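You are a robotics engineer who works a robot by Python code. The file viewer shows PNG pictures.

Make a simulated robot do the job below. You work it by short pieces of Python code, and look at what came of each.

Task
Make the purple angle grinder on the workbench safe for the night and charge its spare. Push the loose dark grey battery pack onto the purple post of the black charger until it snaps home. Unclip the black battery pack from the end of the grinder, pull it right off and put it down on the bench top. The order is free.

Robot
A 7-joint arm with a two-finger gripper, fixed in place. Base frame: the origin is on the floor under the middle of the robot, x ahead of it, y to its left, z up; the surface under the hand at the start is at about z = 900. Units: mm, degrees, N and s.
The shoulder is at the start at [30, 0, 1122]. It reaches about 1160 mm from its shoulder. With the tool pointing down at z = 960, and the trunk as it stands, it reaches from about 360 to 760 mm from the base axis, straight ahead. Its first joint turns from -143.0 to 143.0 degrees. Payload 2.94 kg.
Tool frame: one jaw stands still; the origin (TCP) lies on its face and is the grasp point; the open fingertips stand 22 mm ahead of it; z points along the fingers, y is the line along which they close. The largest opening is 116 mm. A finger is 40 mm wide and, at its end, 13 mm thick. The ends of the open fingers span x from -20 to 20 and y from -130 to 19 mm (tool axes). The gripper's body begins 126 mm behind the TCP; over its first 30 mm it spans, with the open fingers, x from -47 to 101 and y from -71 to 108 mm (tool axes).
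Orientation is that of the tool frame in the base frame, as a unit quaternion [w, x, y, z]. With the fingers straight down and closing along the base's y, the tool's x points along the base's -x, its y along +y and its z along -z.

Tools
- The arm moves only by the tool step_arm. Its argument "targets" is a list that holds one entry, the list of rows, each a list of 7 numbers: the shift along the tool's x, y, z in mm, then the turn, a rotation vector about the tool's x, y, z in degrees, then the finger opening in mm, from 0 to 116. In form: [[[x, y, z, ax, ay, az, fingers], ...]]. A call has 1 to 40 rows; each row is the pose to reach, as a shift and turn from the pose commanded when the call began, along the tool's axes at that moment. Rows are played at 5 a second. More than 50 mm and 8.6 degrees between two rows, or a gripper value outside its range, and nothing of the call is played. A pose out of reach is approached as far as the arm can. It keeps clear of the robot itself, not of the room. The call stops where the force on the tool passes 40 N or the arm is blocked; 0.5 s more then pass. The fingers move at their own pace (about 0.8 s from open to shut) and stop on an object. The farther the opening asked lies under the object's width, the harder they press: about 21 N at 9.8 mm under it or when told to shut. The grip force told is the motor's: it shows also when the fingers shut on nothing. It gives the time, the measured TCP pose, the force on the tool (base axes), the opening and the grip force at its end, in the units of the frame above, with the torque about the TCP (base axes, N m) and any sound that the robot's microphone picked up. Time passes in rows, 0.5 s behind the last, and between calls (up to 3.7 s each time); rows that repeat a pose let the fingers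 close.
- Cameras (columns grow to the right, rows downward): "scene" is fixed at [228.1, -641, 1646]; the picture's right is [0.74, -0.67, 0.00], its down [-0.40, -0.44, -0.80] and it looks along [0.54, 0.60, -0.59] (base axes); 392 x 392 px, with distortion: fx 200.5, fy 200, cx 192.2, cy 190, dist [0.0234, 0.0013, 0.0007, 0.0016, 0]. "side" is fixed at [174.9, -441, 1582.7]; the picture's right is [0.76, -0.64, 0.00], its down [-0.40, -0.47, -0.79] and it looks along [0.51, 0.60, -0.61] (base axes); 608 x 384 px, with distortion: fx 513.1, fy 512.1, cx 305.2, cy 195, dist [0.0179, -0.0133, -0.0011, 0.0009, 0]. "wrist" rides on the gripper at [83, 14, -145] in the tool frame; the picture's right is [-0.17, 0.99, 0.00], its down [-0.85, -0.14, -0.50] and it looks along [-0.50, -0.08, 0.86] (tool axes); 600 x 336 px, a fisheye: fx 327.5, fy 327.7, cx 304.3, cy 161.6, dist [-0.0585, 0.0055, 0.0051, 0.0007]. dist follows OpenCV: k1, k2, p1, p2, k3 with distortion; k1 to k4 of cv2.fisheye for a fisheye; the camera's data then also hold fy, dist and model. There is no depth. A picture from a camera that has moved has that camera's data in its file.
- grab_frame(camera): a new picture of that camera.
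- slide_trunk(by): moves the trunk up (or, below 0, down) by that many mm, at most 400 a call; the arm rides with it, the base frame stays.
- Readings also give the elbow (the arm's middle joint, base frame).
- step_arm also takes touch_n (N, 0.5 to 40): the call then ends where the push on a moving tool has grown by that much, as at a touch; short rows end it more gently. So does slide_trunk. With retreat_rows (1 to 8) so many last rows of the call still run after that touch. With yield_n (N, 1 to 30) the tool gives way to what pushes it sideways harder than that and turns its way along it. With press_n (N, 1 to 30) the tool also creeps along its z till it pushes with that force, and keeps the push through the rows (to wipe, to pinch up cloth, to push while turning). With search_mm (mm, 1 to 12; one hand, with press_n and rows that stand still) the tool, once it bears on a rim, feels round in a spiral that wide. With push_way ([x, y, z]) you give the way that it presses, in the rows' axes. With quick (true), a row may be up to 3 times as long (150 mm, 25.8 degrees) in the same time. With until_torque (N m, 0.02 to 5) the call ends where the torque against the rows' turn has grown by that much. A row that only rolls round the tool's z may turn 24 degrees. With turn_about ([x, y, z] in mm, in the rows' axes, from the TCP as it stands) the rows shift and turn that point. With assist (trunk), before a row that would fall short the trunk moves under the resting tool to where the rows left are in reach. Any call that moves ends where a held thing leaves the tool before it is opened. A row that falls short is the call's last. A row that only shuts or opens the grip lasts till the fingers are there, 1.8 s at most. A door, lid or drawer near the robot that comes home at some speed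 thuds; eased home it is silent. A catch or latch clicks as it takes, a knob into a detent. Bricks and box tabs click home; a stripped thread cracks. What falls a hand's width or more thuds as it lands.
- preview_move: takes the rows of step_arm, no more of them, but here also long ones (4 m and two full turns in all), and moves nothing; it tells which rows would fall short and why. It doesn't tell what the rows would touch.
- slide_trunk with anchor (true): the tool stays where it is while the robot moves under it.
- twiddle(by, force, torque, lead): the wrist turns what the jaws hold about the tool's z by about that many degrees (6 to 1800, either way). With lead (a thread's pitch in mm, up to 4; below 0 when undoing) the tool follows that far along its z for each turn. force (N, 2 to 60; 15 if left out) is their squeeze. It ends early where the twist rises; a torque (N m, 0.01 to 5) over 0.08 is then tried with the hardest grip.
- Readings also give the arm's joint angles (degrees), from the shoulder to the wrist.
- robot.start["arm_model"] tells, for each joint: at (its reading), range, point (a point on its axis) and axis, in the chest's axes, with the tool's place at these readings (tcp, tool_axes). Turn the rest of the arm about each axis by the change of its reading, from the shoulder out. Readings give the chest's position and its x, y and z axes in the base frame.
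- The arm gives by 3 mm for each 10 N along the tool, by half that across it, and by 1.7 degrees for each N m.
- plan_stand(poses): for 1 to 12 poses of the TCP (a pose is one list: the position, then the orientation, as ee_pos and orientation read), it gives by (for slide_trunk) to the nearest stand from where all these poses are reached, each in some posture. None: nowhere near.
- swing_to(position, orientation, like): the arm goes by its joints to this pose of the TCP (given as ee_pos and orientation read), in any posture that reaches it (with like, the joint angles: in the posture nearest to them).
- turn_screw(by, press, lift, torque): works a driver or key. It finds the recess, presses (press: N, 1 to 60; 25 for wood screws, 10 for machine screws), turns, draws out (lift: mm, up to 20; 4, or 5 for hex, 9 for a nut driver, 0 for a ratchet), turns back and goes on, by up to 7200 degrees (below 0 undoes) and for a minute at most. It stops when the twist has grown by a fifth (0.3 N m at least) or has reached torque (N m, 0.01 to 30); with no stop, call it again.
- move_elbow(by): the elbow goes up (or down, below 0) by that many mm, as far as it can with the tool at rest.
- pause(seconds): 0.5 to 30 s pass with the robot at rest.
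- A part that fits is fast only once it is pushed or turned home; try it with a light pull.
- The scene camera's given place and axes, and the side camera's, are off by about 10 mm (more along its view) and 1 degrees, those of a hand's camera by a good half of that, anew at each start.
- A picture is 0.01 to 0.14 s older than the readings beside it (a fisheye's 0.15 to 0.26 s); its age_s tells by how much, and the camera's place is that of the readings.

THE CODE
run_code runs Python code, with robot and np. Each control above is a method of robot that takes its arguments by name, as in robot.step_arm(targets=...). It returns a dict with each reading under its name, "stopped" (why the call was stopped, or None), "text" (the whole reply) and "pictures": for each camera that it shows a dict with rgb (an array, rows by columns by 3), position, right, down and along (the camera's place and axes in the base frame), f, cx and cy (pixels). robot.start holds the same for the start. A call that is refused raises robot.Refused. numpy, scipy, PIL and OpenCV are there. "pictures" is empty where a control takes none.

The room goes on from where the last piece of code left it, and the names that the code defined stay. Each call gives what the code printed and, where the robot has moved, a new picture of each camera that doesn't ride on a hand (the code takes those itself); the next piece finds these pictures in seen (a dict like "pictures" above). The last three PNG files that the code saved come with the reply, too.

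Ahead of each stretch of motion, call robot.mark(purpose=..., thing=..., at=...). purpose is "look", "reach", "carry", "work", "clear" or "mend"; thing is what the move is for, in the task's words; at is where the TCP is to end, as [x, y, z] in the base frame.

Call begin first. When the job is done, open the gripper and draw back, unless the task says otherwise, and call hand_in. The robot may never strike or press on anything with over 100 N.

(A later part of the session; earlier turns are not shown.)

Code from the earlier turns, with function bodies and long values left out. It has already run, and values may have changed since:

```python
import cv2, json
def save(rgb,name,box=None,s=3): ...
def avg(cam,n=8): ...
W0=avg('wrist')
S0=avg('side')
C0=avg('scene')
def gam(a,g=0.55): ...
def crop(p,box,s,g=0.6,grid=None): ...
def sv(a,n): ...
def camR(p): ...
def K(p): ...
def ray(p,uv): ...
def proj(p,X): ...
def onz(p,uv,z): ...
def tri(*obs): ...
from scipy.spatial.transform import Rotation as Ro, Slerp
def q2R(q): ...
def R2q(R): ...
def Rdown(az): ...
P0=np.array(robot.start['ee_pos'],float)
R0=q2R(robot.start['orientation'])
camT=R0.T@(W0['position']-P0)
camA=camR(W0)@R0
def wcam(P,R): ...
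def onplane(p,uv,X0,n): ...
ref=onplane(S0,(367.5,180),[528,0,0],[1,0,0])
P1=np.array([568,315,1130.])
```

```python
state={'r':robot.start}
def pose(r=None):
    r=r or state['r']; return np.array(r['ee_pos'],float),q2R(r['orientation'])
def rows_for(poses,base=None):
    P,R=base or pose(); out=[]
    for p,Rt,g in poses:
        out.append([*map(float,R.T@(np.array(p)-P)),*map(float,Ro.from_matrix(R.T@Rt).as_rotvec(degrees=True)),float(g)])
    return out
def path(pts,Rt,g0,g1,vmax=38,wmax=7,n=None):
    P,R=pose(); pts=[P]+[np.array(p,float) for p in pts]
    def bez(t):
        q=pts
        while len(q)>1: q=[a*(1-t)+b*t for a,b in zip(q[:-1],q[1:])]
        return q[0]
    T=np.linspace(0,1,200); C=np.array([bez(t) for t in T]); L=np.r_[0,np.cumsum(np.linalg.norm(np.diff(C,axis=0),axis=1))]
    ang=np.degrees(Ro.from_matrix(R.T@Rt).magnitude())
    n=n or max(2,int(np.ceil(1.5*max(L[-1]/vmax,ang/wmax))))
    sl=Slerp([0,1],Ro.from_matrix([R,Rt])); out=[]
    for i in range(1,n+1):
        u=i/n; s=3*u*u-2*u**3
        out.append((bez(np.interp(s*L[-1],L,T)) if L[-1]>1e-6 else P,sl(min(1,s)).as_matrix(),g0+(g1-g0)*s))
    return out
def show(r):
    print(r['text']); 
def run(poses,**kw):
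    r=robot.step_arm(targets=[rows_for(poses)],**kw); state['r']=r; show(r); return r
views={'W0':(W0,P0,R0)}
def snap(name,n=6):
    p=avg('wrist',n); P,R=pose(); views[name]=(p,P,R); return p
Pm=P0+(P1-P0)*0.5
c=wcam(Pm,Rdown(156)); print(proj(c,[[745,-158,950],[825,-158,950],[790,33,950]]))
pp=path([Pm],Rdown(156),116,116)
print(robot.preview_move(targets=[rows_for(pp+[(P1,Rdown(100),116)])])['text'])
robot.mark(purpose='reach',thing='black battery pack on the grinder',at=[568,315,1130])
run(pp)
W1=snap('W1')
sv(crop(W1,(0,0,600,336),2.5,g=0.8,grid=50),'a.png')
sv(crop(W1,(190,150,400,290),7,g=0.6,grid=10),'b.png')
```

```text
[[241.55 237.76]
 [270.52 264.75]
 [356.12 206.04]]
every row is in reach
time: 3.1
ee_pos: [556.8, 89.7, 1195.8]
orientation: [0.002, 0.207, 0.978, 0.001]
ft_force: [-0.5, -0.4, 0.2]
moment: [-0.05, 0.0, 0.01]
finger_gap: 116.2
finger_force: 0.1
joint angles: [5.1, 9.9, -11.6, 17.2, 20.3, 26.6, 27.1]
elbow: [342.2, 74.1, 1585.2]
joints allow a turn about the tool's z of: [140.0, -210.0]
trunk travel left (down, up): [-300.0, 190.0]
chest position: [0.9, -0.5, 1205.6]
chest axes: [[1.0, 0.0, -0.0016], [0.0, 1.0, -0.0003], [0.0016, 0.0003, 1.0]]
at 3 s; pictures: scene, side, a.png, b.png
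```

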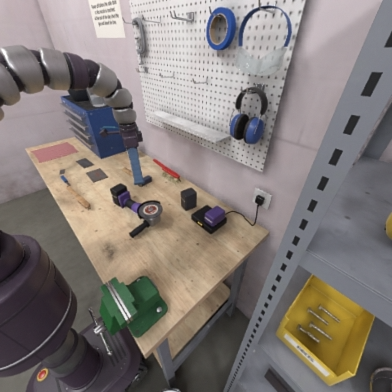

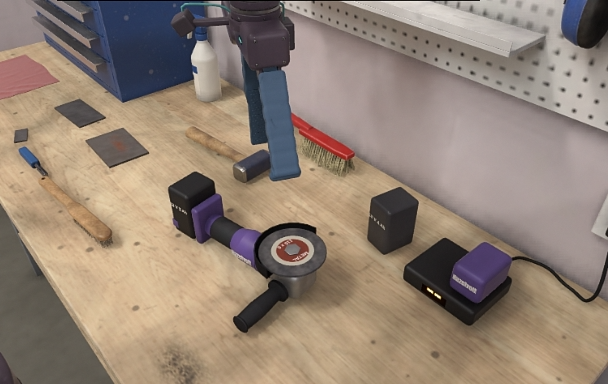

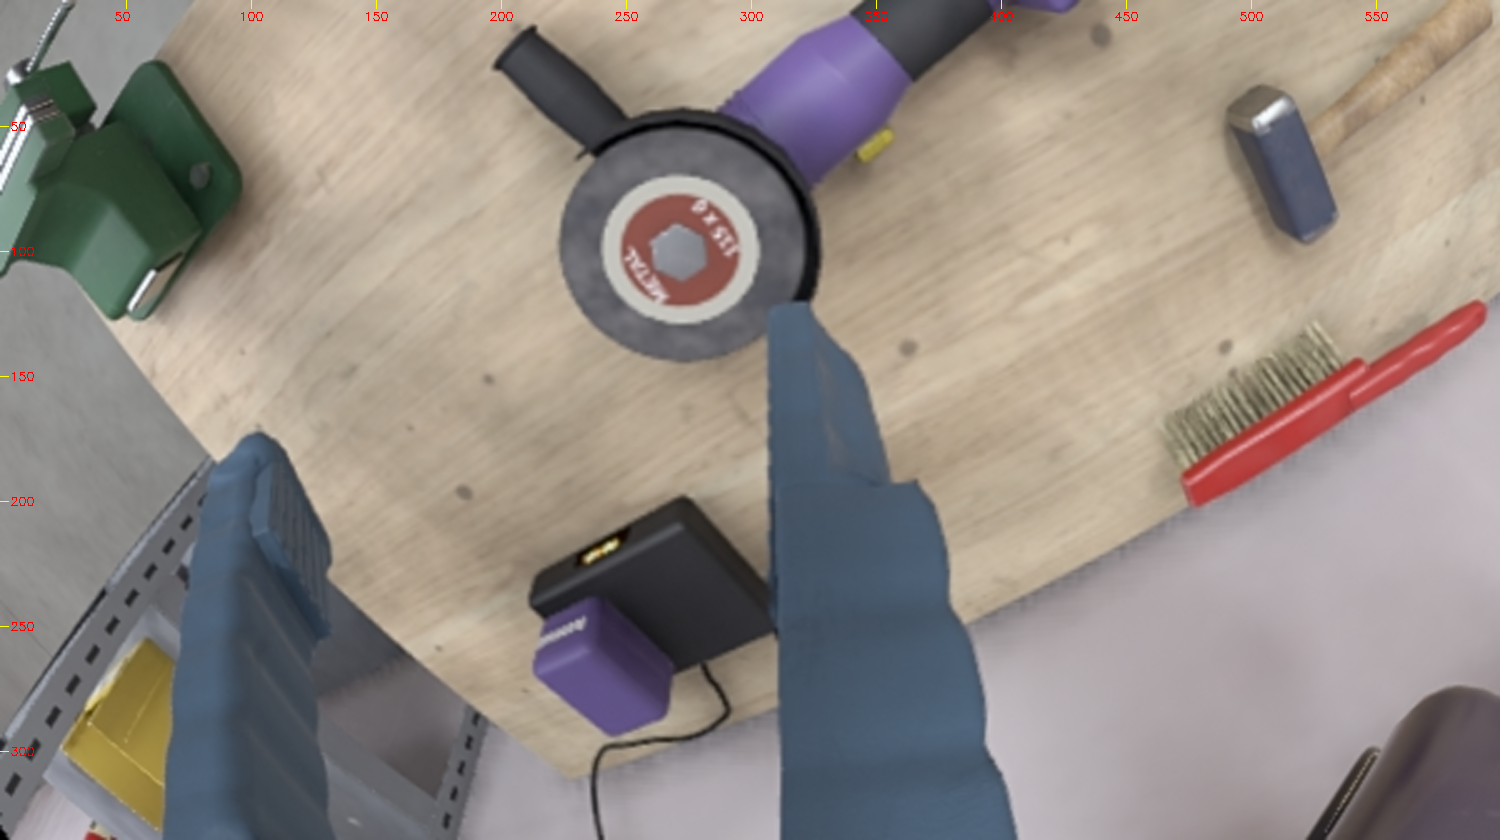

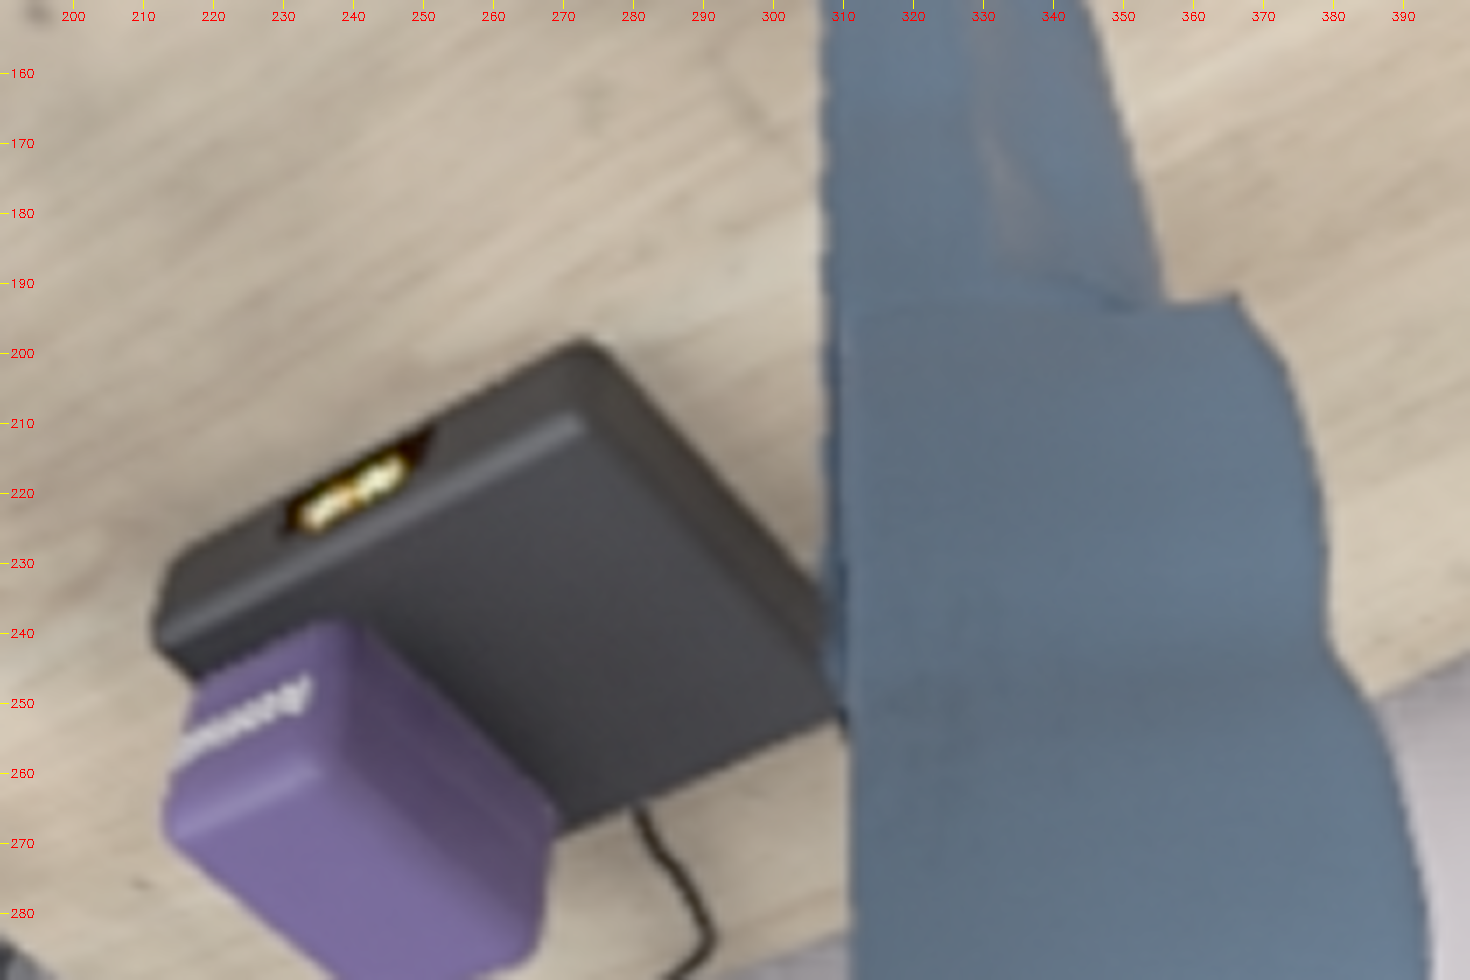

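```python
W1=snap('W1',20); S1=avg('side',20)
def crop2(p,box,s,lo,hi,grid=10):
    q=dict(p); q['rgb']=np.clip((p['rgb']-lo)/(hi-lo),0,1)*255; return crop(q,box,s,g=0.8,grid=grid)
sv(crop2(W1,(205,190,315,300),9,20,130),'a.png')
sv(crop2(S1,(398,230,518,330),9,10,140),'b.png')
sv(crop2(S1,(160,190,210,250),16,0,120),'c.png')
for n,a,b in [('nut',(436,53.8),(271,100.3)),('k',(447.5,120.3),(362.8,138.6)),('k',(531.7,57.5),(440,13.6)),('k',(268.3,106.5),(185,196.5)),('k',(310,66.3),(195,151.3)),('k',(520.3,161.8),(489.5,138.3)),('post top -x-y',(278.5,188),(214.5,268.5)),('deck -x-y',(276,161),(212.5,240.7)),('deck -x+y',(356,149.7),(272,210))]:
    print(n,tri((W0,a),(W1,b)))
```

```text
nut (array([569.4,  38.5, 998. ]), [0.1, 0.1])
k (array([712.4,  92.3, 912.8]), [0.0, 0.0])
k (array([603.5, 281.6, 914.5]), [0.5, 0.5])
k (array([ 642.3, -211.5,  912.1]), [0.1, 0.1])
k (array([ 588.3, -134.3,  910.6]), [0.3, 0.3])
k (array([828.5, 280.3, 915.9]), [0.0, 0.0])
post top -x-y (array([ 743.7, -209.5,  998.5]), [0.2, 0.2])
deck -x-y (array([ 727.2, -213.9,  943.3]), [0.4, 0.4])
deck -x+y (array([727.5, -81.8, 943.8]), [0.0, 0.0])
at 3 s; pictures: a.png, b.png, c.png
```

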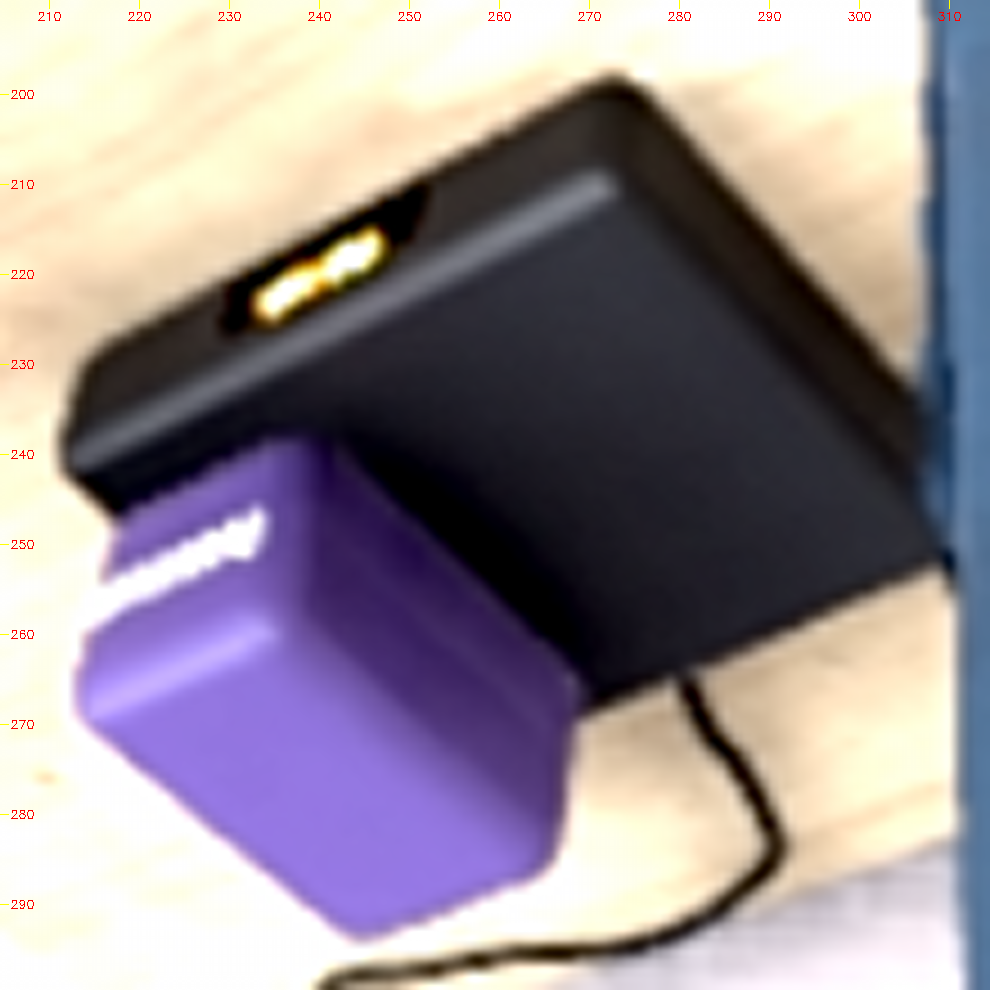

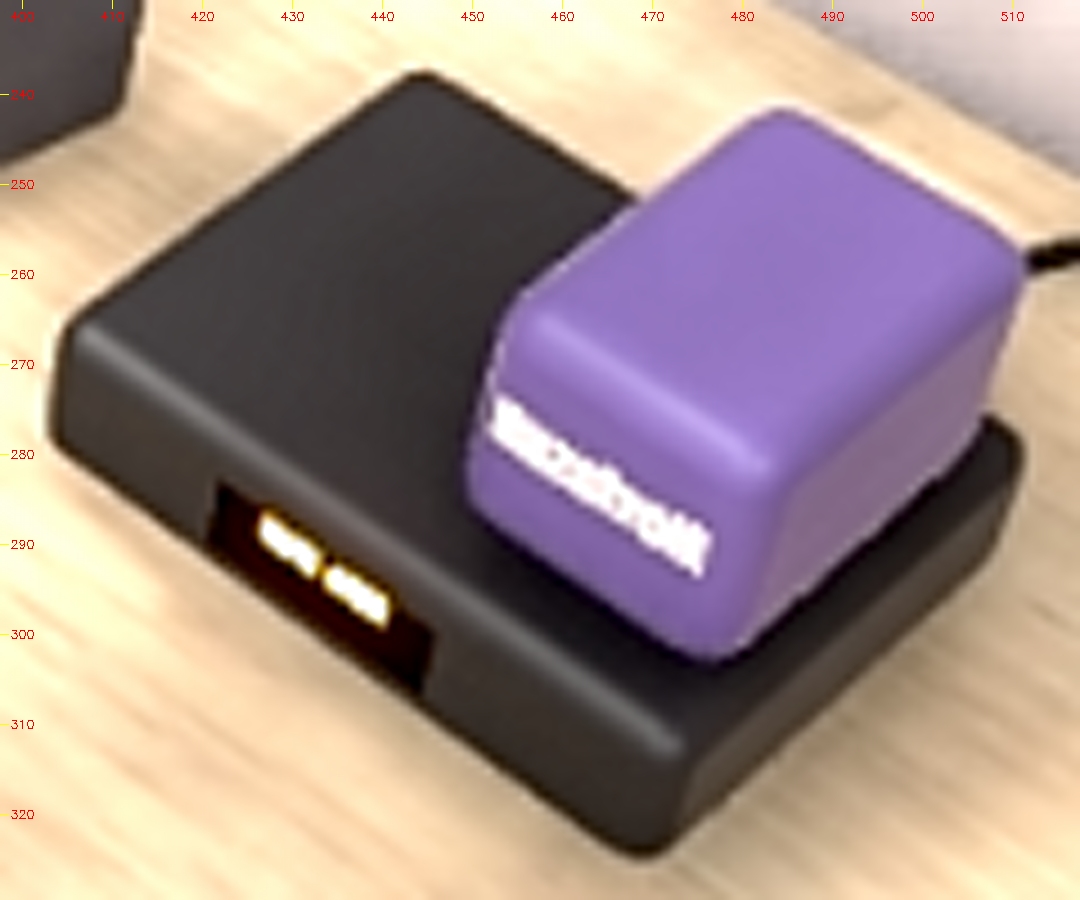

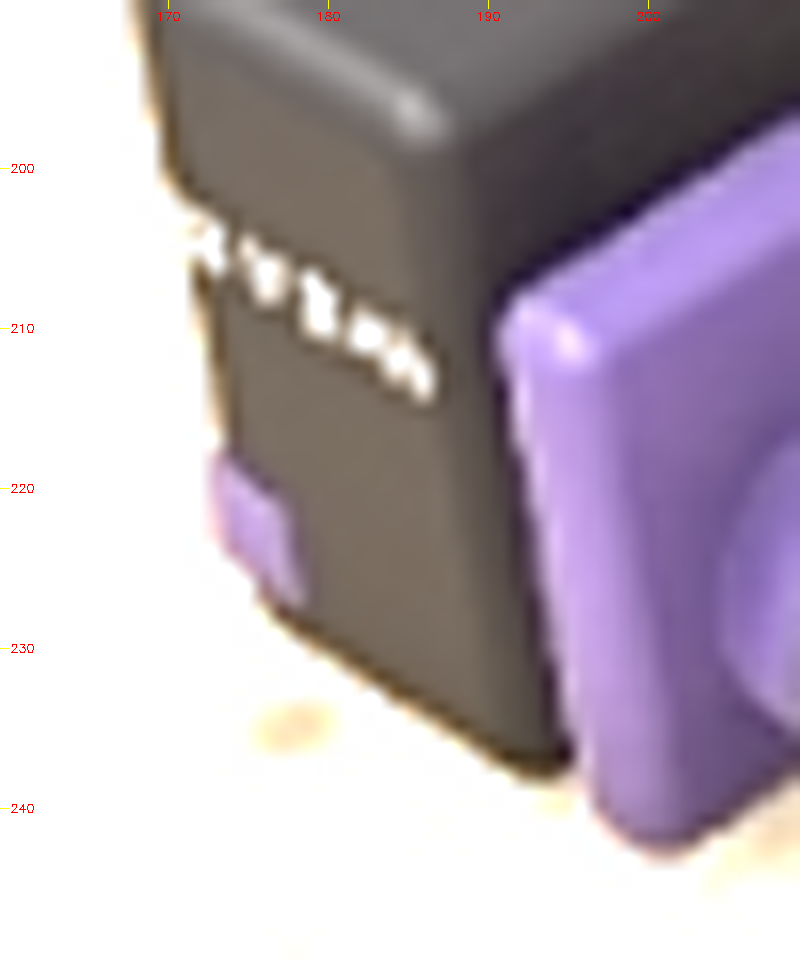

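```python
P1=np.array([578,325,1110.])
c=wcam(P1,Rdown(100)); print(proj(c,[[523,318,920],[523,318,1010],[560,320,930],[490,310,930]]))
robot.mark(purpose='reach',thing='black battery pack on the grinder',at=P1.tolist())
run(path([P1],Rdown(100),116,116))
W2=snap('W2',10)
sv(crop(W2,(0,0,600,336),2.5,g=0.8,grid=50),'a.png')
sv(crop(W2,(160,0,340,150),7,g=0.55,grid=10),'b.png')
```

```text
[[251.17  78.5 ]
 [234.81 108.81]
 [285.37  78.72]
 [219.69  89.33]]
time: 6.2
ee_pos: [581.5, 324.7, 1110.6]
orientation: [-0.001, 0.643, 0.766, -0.001]
ft_force: [-0.8, 0.7, 0.0]
moment: [0.02, -0.01, -0.01]
finger_gap: 116.2
finger_force: 0.0
joint angles: [-2.9, 18.5, -18.5, 7.8, 20.1, 29.3, 114.0]
elbow: [396.9, 201.5, 1477.8]
joints allow a turn about the tool's z of: [60.0, -300.0]
trunk travel left (down, up): [-300.0, 190.0]
chest position: [2.4, 1.7, 1205.3]
chest axes: [[1.0, 0.0, -0.002], [0.0, 1.0, -0.0011], [0.002, 0.0011, 1.0]]
at 6 s; pictures: scene, side, a.png, b.png
```

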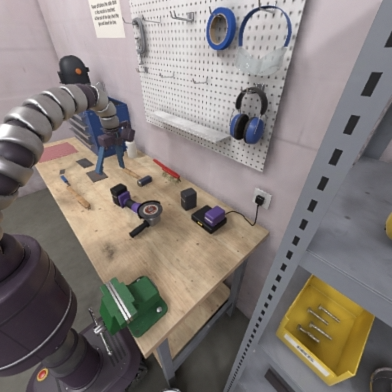

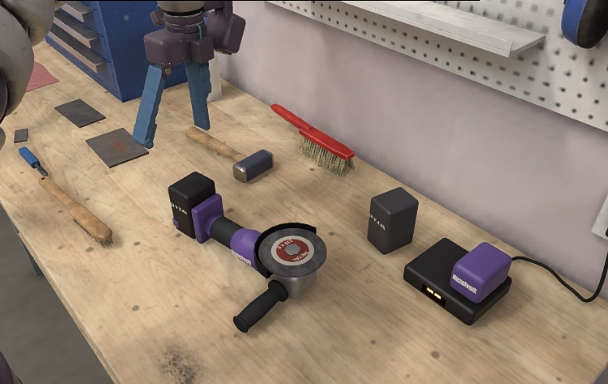

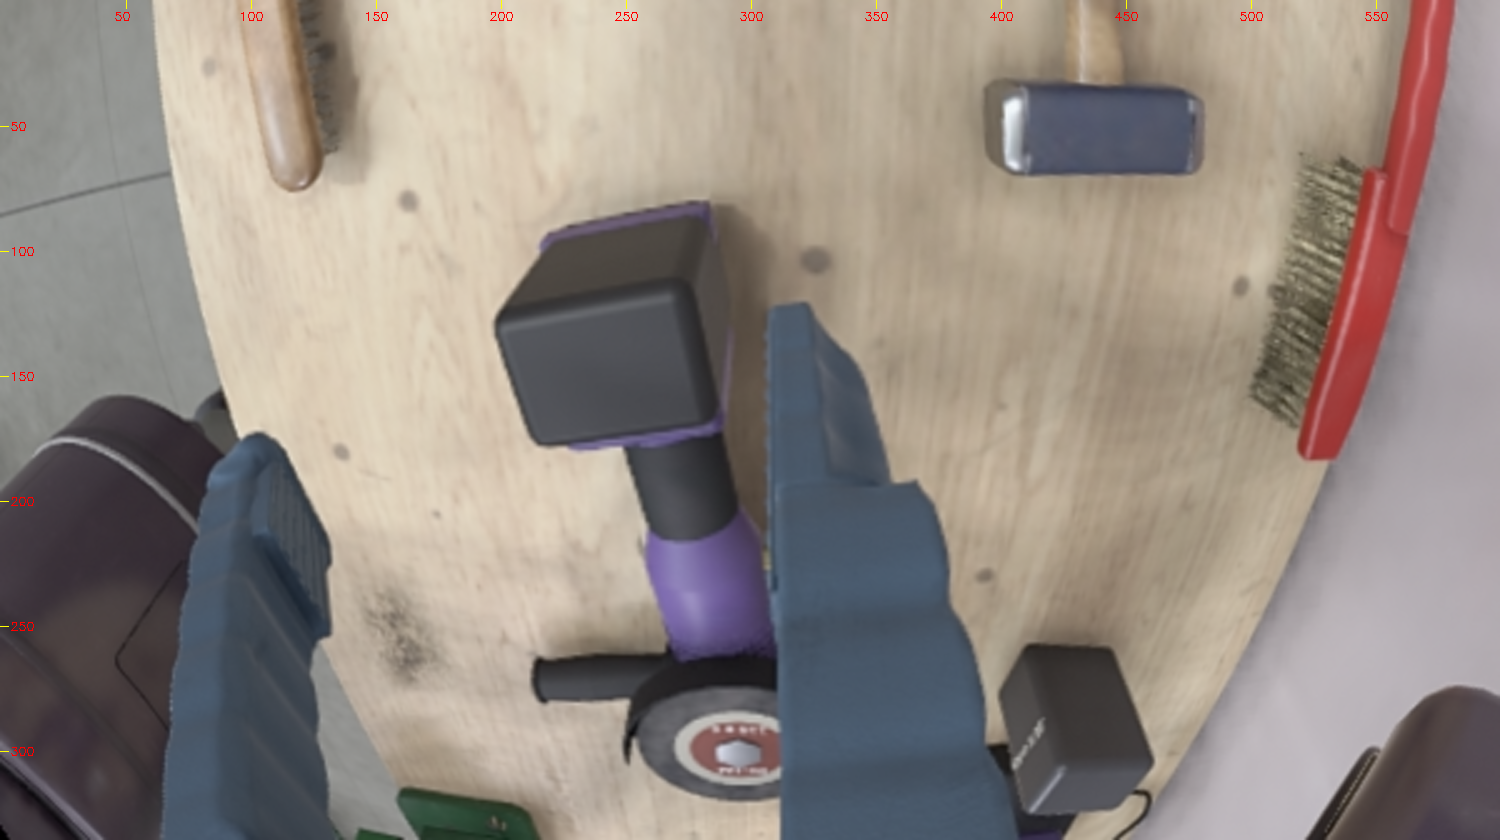

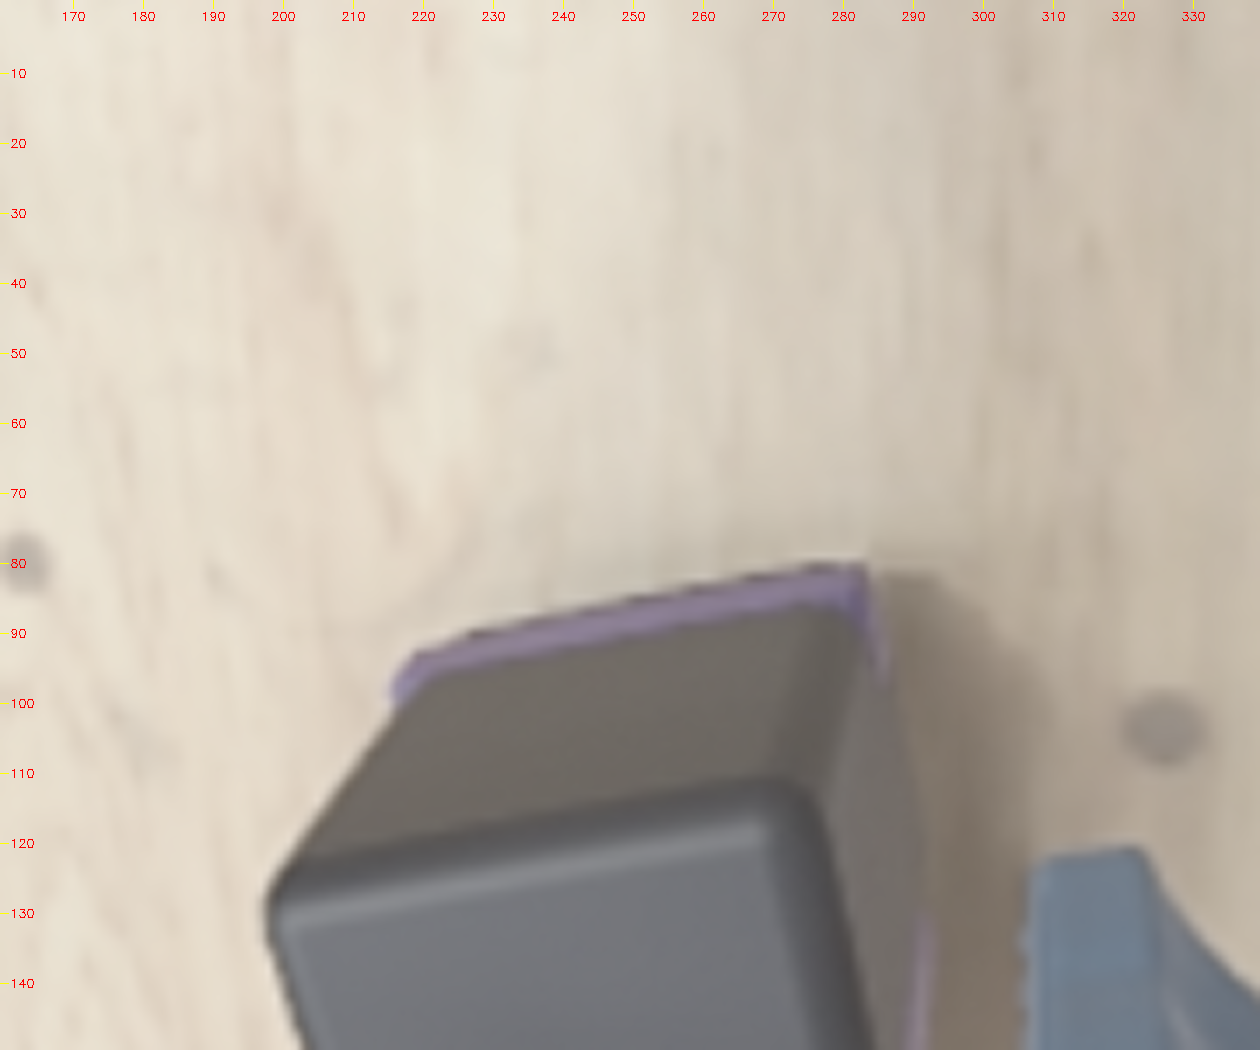

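```python
from scipy.optimize import least_squares
from scipy import ndimage as ni
S2=avg('side',16); C2=avg('scene',16)
def ortho(p,z,x0=350,x1=960,y0=-350,y1=520,res=1.0):
    xs=np.arange(x0,x1,res); ys=np.arange(y0,y1,res); X,Y=np.meshgrid(xs,ys,indexing='ij')
    uv=proj(p,np.c_[X.ravel(),Y.ravel(),np.full(X.size,z)]).reshape(*X.shape,2).astype(np.float32)
    return cv2.remap(p['rgb'].astype(np.float32),uv[...,0],uv[...,1],cv2.INTER_CUBIC)
def blob(p,X,z=912,rad=16):
    # fit dark disc in ortho patch around the back-projected guess
    for it in range(2):
        o=ortho(p,z,X[0]-rad,X[0]+rad+.01,X[1]-rad,X[1]+rad+.01,0.5)[...,0]
        g=np.arange(o.shape[0])*0.5-rad; h=np.arange(o.shape[1])*0.5-rad; A,B=np.meshgrid(g,h,indexing='ij')
        f=lambda v:(v[0]+v[1]*A+v[2]*B-v[3]/(1+np.exp(np.clip((np.hypot(A-v[4],B-v[5])-v[6])/1.0,-50,50)))-o).ravel()
        s=least_squares(f,[np.median(o),0,0,40,0,0,5],loss='soft_l1',f_scale=5); X=np.array([X[0]+s.x[4],X[1]+s.x[5],z])
    return proj(p,X)[0],s.x[3],s.x[6]
G={'a':{'W0':(447.5,120.3),'W1':(362.8,138.6),'W2':(393.3,229.8),'S':(331.3,233.2)},
   'b':{'W0':(531.7,57.5),'W1':(440,13.6),'W2':(326,104),'S':(229.6,209.7)},
   'c':{'W0':(268.3,106.5),'W1':(185,196.5),'S':(434.8,354.2)},
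   'd':{'W0':(310,66.3),'W1':(195,151.3),'S':(372.8,341.4)},
   'e':{'W0':(520.3,161.8),'W1':(489.5,138.3),'W2':(496,114),'S':(311.8,169)},
   'f':{'W2':(162.7,80),'S':(136,219)},
   'g':{'W2':(136,180.3),'S':(177.7,235)},
   'h':{'W0':(186,44),'W1':(103,171)},
   'i':{'W0':(262.7,71.3),'W1':(163.6,170.5),'S':(413,367.5)}}
cams={'W0':W0,'W1':W1,'W2':W2,'S':S2}
OB={}
for k,d in G.items():
    for c,uv in d.items():
        u,a,r_=blob(cams[c],onz(cams[c],uv,912)); print(k,c,u,uv,round(a),round(r_,1),onz(cams[c],u,912)[:2])
        if a>12 and np.linalg.norm(u-uv)<2.5: OB.setdefault(k,{})[c]=u
sv(crop(S2,(110,0,290,250),5,g=0.7,grid=10),'a.png')
sv(crop(W2,(185,70,335,200),8,g=0.55,grid=10),'b.png')
sv(crop(W2,(380,245,480,336),10,g=0.5,grid=10),'c.png')
```

```text
a W0 [447.36 120.59] (447.5, 120.3) 53 5.7 [713.31  92.41]
a W1 [362.81 139.05] (362.8, 138.6) 56 5.6 [713.59  91.9 ]
a W2 [393.74 229.97] (393.3, 229.8) 50 5.5 [712.45  97.3 ]
a S [331.29 233.26] (331.3, 233.2) 53 5.6 [690.16  91.26]
b W0 [531.63  58.27] (531.7, 57.5) 43 6.9 [605.19 283.44]
b W1 [439.99  14.01] (440, 13.6) 46 6.9 [605.28 282.21]
b W2 [326.38 104.07] (326, 104) 45 6.8 [605.3  285.06]
b S [230.22 209.82] (229.6, 209.7) 46 6.6 [580.07 277.52]
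c W0 [268.08 106.57] (268.3, 106.5) 55 6.0 [ 642.36 -211.91]
c W1 [185.23 196.59] (185, 196.5) 50 6.0 [ 642.82 -211.4 ]
c S [434.72 354.22] (434.8, 354.2) 60 6.0 [ 625.65 -211.26]
d W0 [310.03  66.55] (310, 66.3) 52 3.8 [ 588.06 -134.32]
d W1 [195.01 151.42] (195, 151.3) 49 3.8 [ 588.45 -133.65]
d S [372.78 341.65] (372.8, 341.4) 57 3.6 [ 570.24 -135.07]
e W0 [520.12 162.  ] (520.3, 161.8) 56 5.7 [831.75 283.03]
e W1 [489.67 138.49] (489.5, 138.3) 62 5.7 [832.12 281.77]
e W2 [495.93 114.28] (496, 114) 57 5.5 [828.29 284.02]
e S [311.77 169.07] (311.8, 169) 62 5.5 [802.78 280.03]
f W2 [162.91  79.99] (162.7, 80) 70 5.0 [416.16 318.6 ]
f S [134.23 220.28] (136, 219) 9 2.0 [415.33 373.43]
g W2 [135.99 180.45] (136, 180.3) 63 5.5 [343.69 177.51]
g S [177.76 235.13] (177.7, 235) 59 4.7 [459.93 278.39]
h W0 [185.89  44.25] (186, 44) 51 3.3 [ 510.19 -320.61]
h W1 [210.77 288.63] (103, 171) -14 319.8 [ 856.75 -357.  ]
i W0 [256.42  72.93] (262.7, 71.3) -5 4.7 [ 583.15 -218.38]
i W1 [160.13 173.93] (163.6, 170.5) -5 4.3 [ 583.72 -217.68]
i S [402.64 371.13] (413, 367.5) -8 6.3 [ 566.4  -199.35]
at 6 s; pictures: a.png, b.png, c.png
```

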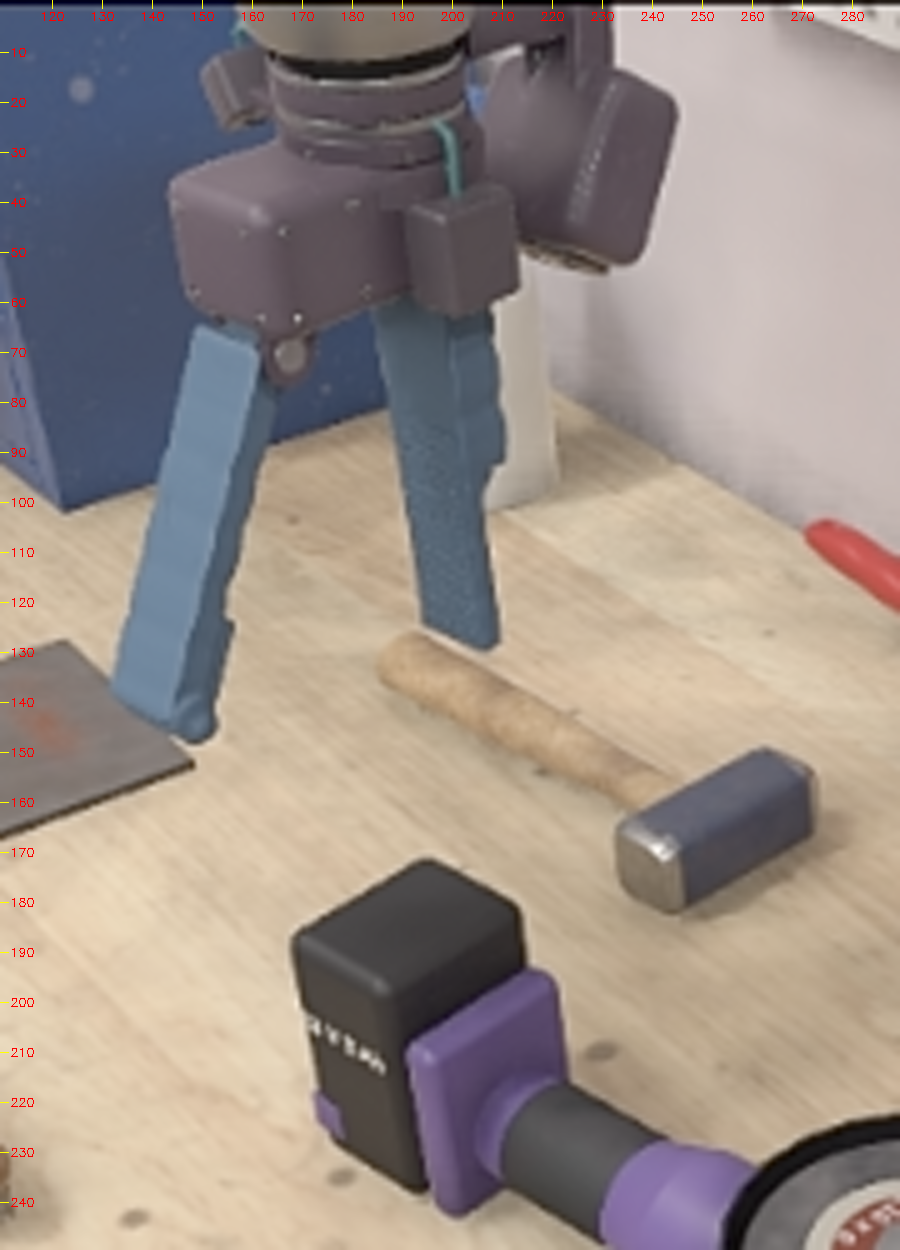

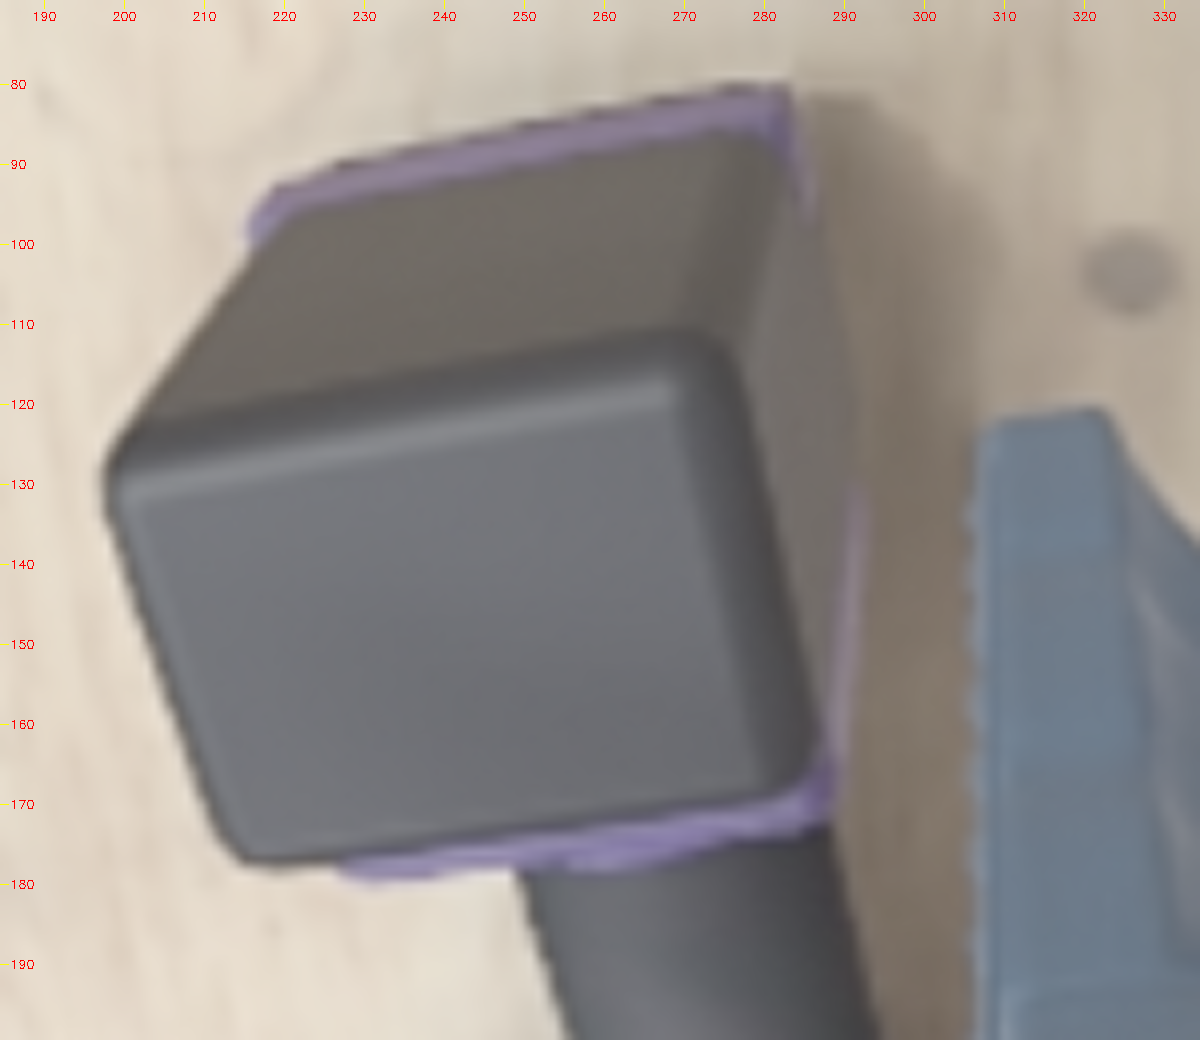

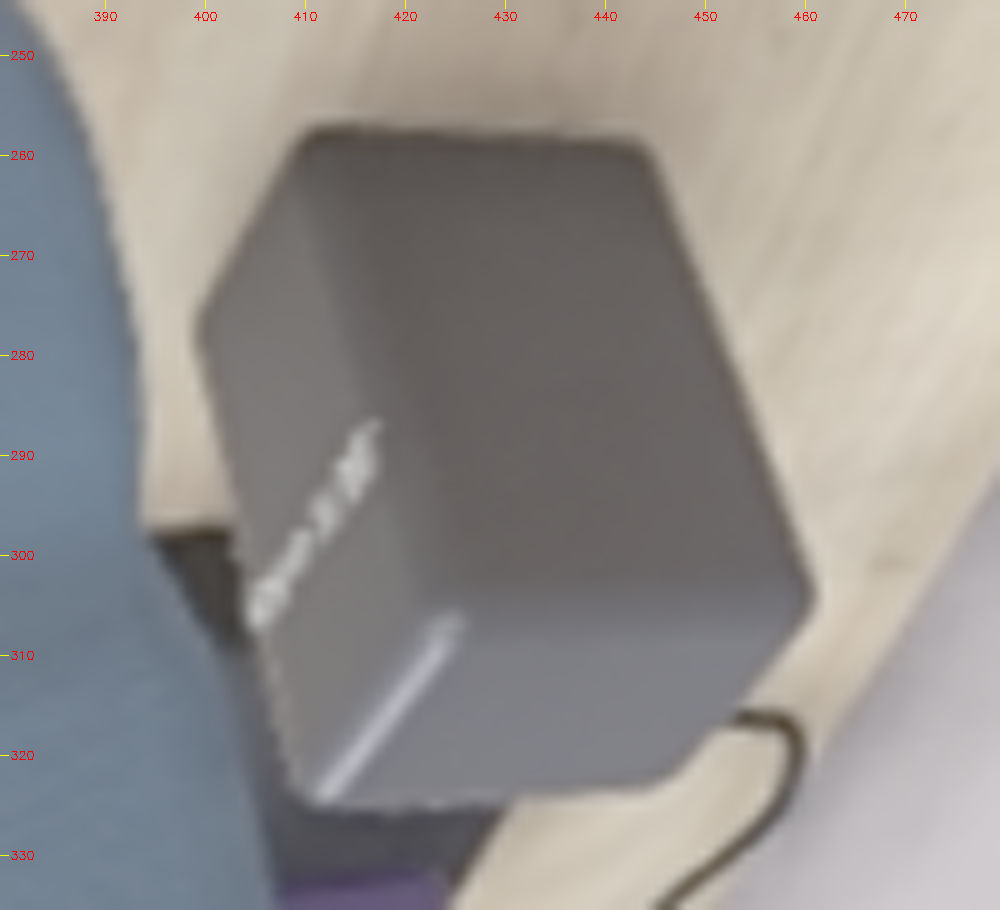

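```python
u,a,r_=blob(S2,onz(S2,(136.5,243),912)); print(u,a,r_,onz(S2,u,912)); OB['f']['S']=u
OB.pop('g',None); OB.pop('h',None)
FREE={'nut':{'W0':(435.7,53.8),'W1':(271,100.4),'W2':(294.3,300.6),'S':(292.0,249.0)}}
def adj_w(name,v,dp=None):
    p,P,R=views[name]; q=dict(p)
    q['position']=np.array(p['position'])+R@v[:3]
    M=Ro.from_rotvec(R@v[3:6],degrees=True).as_matrix()
    if dp is not None:
        q['position']=q['position']+dp[:3]; M=Ro.from_rotvec(dp[3:],degrees=True).as_matrix()@M
    q['right'],q['down'],q['along']=camR(p)@M.T; return q
def adj_s(p,v):
    q=dict(p); q['position']=np.array(p['position'])+v[:3]; M=Ro.from_rotvec(v[3:6],degrees=True).as_matrix()
    q['right'],q['down'],q['along']=camR(p)@M.T; return q
def bundle(zprior=(905,15)):
    wn=sorted({c for d in list(OB.values())+list(FREE.values()) for c in d if c[0]=='W'}); ks=list(OB); fs=list(FREE)
    def unpack(x):
        C={n:adj_w(n,x[:6],x[13+6*i:19+6*i]) for i,n in enumerate(wn)}; C['S']=adj_s(S2,x[6:12]); o=13+6*len(wn)
        pts={k:np.r_[x[o+2*i:o+2*i+2],x[12]] for i,k in enumerate(ks)}; o+=2*len(ks)
        pts.update({k:x[o+3*i:o+3*i+3] for i,k in enumerate(fs)}); return C,pts
    def res(x):
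        C,pts=unpack(x); r=[]
        for k,d in {**OB,**FREE}.items():
            for c,uv in d.items(): r+=list((proj(C[c],pts[k])[0]-uv)/(0.2 if k in OB else 0.4))
        r+=list(x[:3]/4)+list(x[3:6]/0.5)+list(x[6:9]/12)+list(x[9:12]/1)+[(x[12]-zprior[0])/zprior[1]]
        for i in range(len(wn)): r+=list(x[13+6*i:16+6*i]/0.7)+list(x[16+6*i:19+6*i]/0.15)
        return np.array(r)
    x0=np.r_[np.zeros(12),912,np.zeros(6*len(wn))]
    for k in ks:
        c=[c for c in OB[k] if c[0]=='W'][0]; x0=np.r_[x0,onz(views[c][0],OB[k][c],912)[:2]]
    for k in fs: x0=np.r_[x0,tri(*[(views[c][0],u) for c,u in FREE[k].items() if c[0]=='W'])[0]]
    s=least_squares(res,x0); sd=np.sqrt(np.diag(np.linalg.inv(s.jac.T@s.jac)))
    print('cost',s.cost,'wrist',s.x[:6],sd[:6],'side',s.x[6:12],'z',s.x[12],sd[12]); print(s.x[13:13+6*len(wn)].reshape(-1,6))
    return (*unpack(s.x),s.x)
CC,PT,XB=bundle(); print(PT)
for nm in ('W0','W2'):
    _,P,R=views[nm]; print(proj(CC['S'],[P+R@np.array(v) for v in [(20,0,22),(-20,0,22),(20,13,22),(-20,13,22)]]))
```

```text
[136.42 243.22] 79.703749946071 5.0129894869925025 [388.92 308.61 912.  ]
cost 6.917933089899079 wrist [ 1.57 -1.45  0.46  0.31  0.15 -0.12] [2.39 2.26 3.68 0.13 0.14 0.31] side [ 2.36 -6.61  4.18  0.11 -0.12 -0.76] z 903.3911650799183 4.452415796457385
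[[-0.22 -0.25  0.07 -0.06  0.03 -0.  ]
 [ 0.38  0.23 -1.12  0.08  0.1   0.04]
 [-0.16  0.04  1.04 -0.14 -0.02 -0.02]]
{'a': array([712.46,  90.53, 903.39]), 'b': array([602.34, 282.86, 903.39]), 'c': array([ 641.99, -217.99,  903.39]), 'd': array([ 586.53, -139.3 ,  903.39]), 'e': array([830.67, 282.61, 903.39]), 'f': array([407.57, 316.6 , 903.39]), 'nut': array([567.14,  35.94, 990.94])}
[[365.11 182.92]
 [388.89 169.75]
 [356.89 177.83]
 [380.63 165.01]]
[[192.66 125.27]
 [206.86 132.08]
 [197.81 122.67]
 [211.99 129.36]]
at 6 s; pictures: none, as the robot has not moved
```

```python
CC,PT,XB=bundle((901,3)); ZB=XB[12]
from scipy.spatial import ConvexHull
def Rz(a): return Ro.from_euler('z',a,degrees=True).as_matrix()
SG=np.array([[i,j,k] for i in(-1,1) for j in(-1,1) for k in(-1,1)],float)
def boxframe(b): # cx,cy,z0,z1,yaw,lx,ly,r,(tx,ty)
    R=Rz(b[4])
    if len(b)>8: R=R@Ro.from_rotvec([b[8],b[9],0],degrees=True).as_matrix()
    return np.array([b[0],b[1],(b[2]+b[3])/2]),R,np.array([b[5],b[6],b[3]-b[2]])/2,b[7]
def raydist(b,o,D):
    c,R,h,r=boxframe(b); ol=R.T@(o-c); Dl=D@R; hi=h-r
    lo=np.zeros(len(D)); up=np.full(len(D),2000.)
    def f(t):
        q=np.abs(ol+Dl*t[:,None])-hi; return np.linalg.norm(np.maximum(q,0),axis=1)+np.minimum(q.max(1),0)
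    for i in range(45):
        m1=lo+(up-lo)*.382; m2=lo+(up-lo)*.618; k=f(m1)<f(m2); up=np.where(k,m2,up); lo=np.where(k,lo,m1)
    return f(lo)-r,lo
sph=np.random.RandomState(0).randn(1500,3); sph/=np.linalg.norm(sph,axis=1)[:,None]
def silh(p,b,step=1.5):
    c,R,h,r=boxframe(b); X=(((SG*(h-r))[:,None]+sph[None]*r).reshape(-1,3))@R.T+c
    o=p['position']; a=c-o; a/=np.linalg.norm(a); e1=np.cross(a,[0.3,0.9,0.1]); e1/=np.linalg.norm(e1); e2=np.cross(a,e1)
    V=X-o; q=np.c_[V@e1,V@e2]/(V@a)[:,None]; H=q[ConvexHull(q).vertices]; H=np.r_[H,H[:1]]
    L=np.r_[0,np.cumsum(np.linalg.norm(np.diff(H,axis=0),axis=1))]; t=np.arange(0,L[-1],step/p['f'])
    Q=np.c_[np.interp(t,L,H[:,0]),np.interp(t,L,H[:,1])]
    return proj(p,o+500*(a+Q[:,:1]*e1+Q[:,1:]*e2))
def samp(p,uv): return np.stack([ni.map_coordinates(p['rgb'][...,k],[uv[...,1],uv[...,0]],order=1,mode='nearest') for k in range(3)],-1)
wood=lambda c:(c[...,0]>85)&(c[...,0]>c[...,2]+12)&(c[...,1]>c[...,2])
dark=lambda c:(c.max(-1)<105)&(np.abs(c[...,2]-c[...,1])<16)
purp=lambda c:(c[...,2]>c[...,1]+18)&(c[...,0]>c[...,1]+5)
def edges(p,b,fin,fout,w=4):
    s=silh(p,b); t=np.roll(s,-1,0)-np.roll(s,1,0); n=np.c_[t[:,1],-t[:,0]]; n/=np.linalg.norm(n,axis=1)[:,None]
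    if ((s-s.mean(0))*n).sum()<0:n=-n
    ts=np.arange(-w,w+.01,.25); out=[]; H,Wd=p['rgb'].shape[:2]
    for a,m in zip(s,n):
        if not(4<a[0]<Wd-5 and 4<a[1]<H-5): continue
        pr=samp(p,a+ts[:,None]*m); g=np.linalg.norm(ni.gaussian_filter1d(pr,2,axis=0,order=1),axis=1); i=g.argmax()
        if i<2 or i>len(ts)-3: continue
        e=a+ts[i]*m; ci,co=samp(p,np.array([e-2*m,e+2*m]))
        if fin(ci) and fout(co):
            tt=np.linspace(-2,2,33); pr=samp(p,e+tt[:,None]*m); al=((pr-ci)@(co-ci))/((co-ci)@(co-ci))
            out.append(e+m*(2-4*np.mean(al)))
    return np.array(out).reshape(-1,2)
def fitbox(b0,cl,free,fin,fout,its=(6,3,2.5),verbose=True):
    b=np.array(b0,float)
    for w in its:
        E=[(p,edges(p,b,fin,fout,w)) for p in cl]; E=[(p,e) for p,e in E if len(e)]
        RY=[(p['position'],np.array([ray(p,u)[1] for u in e]),p['f']) for p,e in E]
        def res(v):
            bb=b.copy(); bb[free]=v; r=[]
            for o,D,f in RY:
                d,t=raydist(bb,o,D); r.append(d/t*f)
            return np.concatenate(r+[(v-np.array(b0,float)[free])*0.01])
        s=least_squares(res,b[free],loss='soft_l1',f_scale=0.4,diff_step=None,x_scale=1.0,jac='3-point'); b[free]=s.x
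    if verbose: print(b,'rms',np.sqrt(np.mean(s.fun**2)).round(2),[len(e) for p,e in E])
    return b
def overlay(p,bs,box,s,g=0.6):
    im=crop(p,box,s,g=g,grid=10)
    for b in bs:
        for u in silh(p,b,1.0): cv2.circle(im,(int((u[0]-box[0]+.5)*s),int((u[1]-box[1]+.5)*s)),1,(0,255,0),-1)
    return im
al=list(range(8))
BK=fitbox([526,298,903,1003,10,72,54,6],[CC['W0'],CC['W2'],CC['S']],al,dark,wood)
GR=fitbox([785,3,902,1002,-10,72,54,5],[CC['W0'],CC['W2'],CC['S']],al,dark,wood)
DK=fitbox([782,-152,900,936,0,120,146,6],[CC['W0'],CC['W1'],CC['S']],al,dark,wood)
PO=fitbox([782,-190,932,993,0,88,58,9],[CC['W0'],CC['W1'],CC['S']],al,purp,lambda c:wood(c)|dark(c))
sv(overlay(CC['S'],[BK,GR,DK,PO],(160,160,520,335),4),'a.png')
sv(overlay(CC['W1'],[DK,PO],(200,185,320,300),8),'b.png')
sv(overlay(CC['W2'],[BK,GR],(180,60,480,336),4),'c.png')
```

```text
cost 6.99301461028344 wrist [ 1.95 -1.64  1.65  0.31  0.15 -0.13] [2.25 2.23 2.69 0.13 0.14 0.31] side [ 1.57 -7.19  3.36  0.1  -0.12 -0.76] z 901.655172184422 2.523098740623223
[[-0.23 -0.28  0.1  -0.06  0.03 -0.  ]
 [ 0.4   0.25 -1.14  0.09  0.09  0.04]
 [-0.17  0.05  0.99 -0.13 -0.01 -0.02]]
[ 523.02  281.17  904.34 1012.12   10.34   72.78   57.25    7.94] rms 0.26 [54, 104, 78]
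[ 780.92    0.43  901.29 1009.64   -9.71   73.9    57.75    9.11] rms 0.31 [130, 111, 125]
[ 781.01 -152.03  902.04  940.14    0.18  118.78  144.19    8.37] rms 0.14 [83, 108, 132]
[ 781.26 -189.7   939.66  996.84    0.29   89.73   58.97   11.05] rms 0.37 [67, 93, 81]
at 6 s; pictures: a.png, b.png, c.png
```

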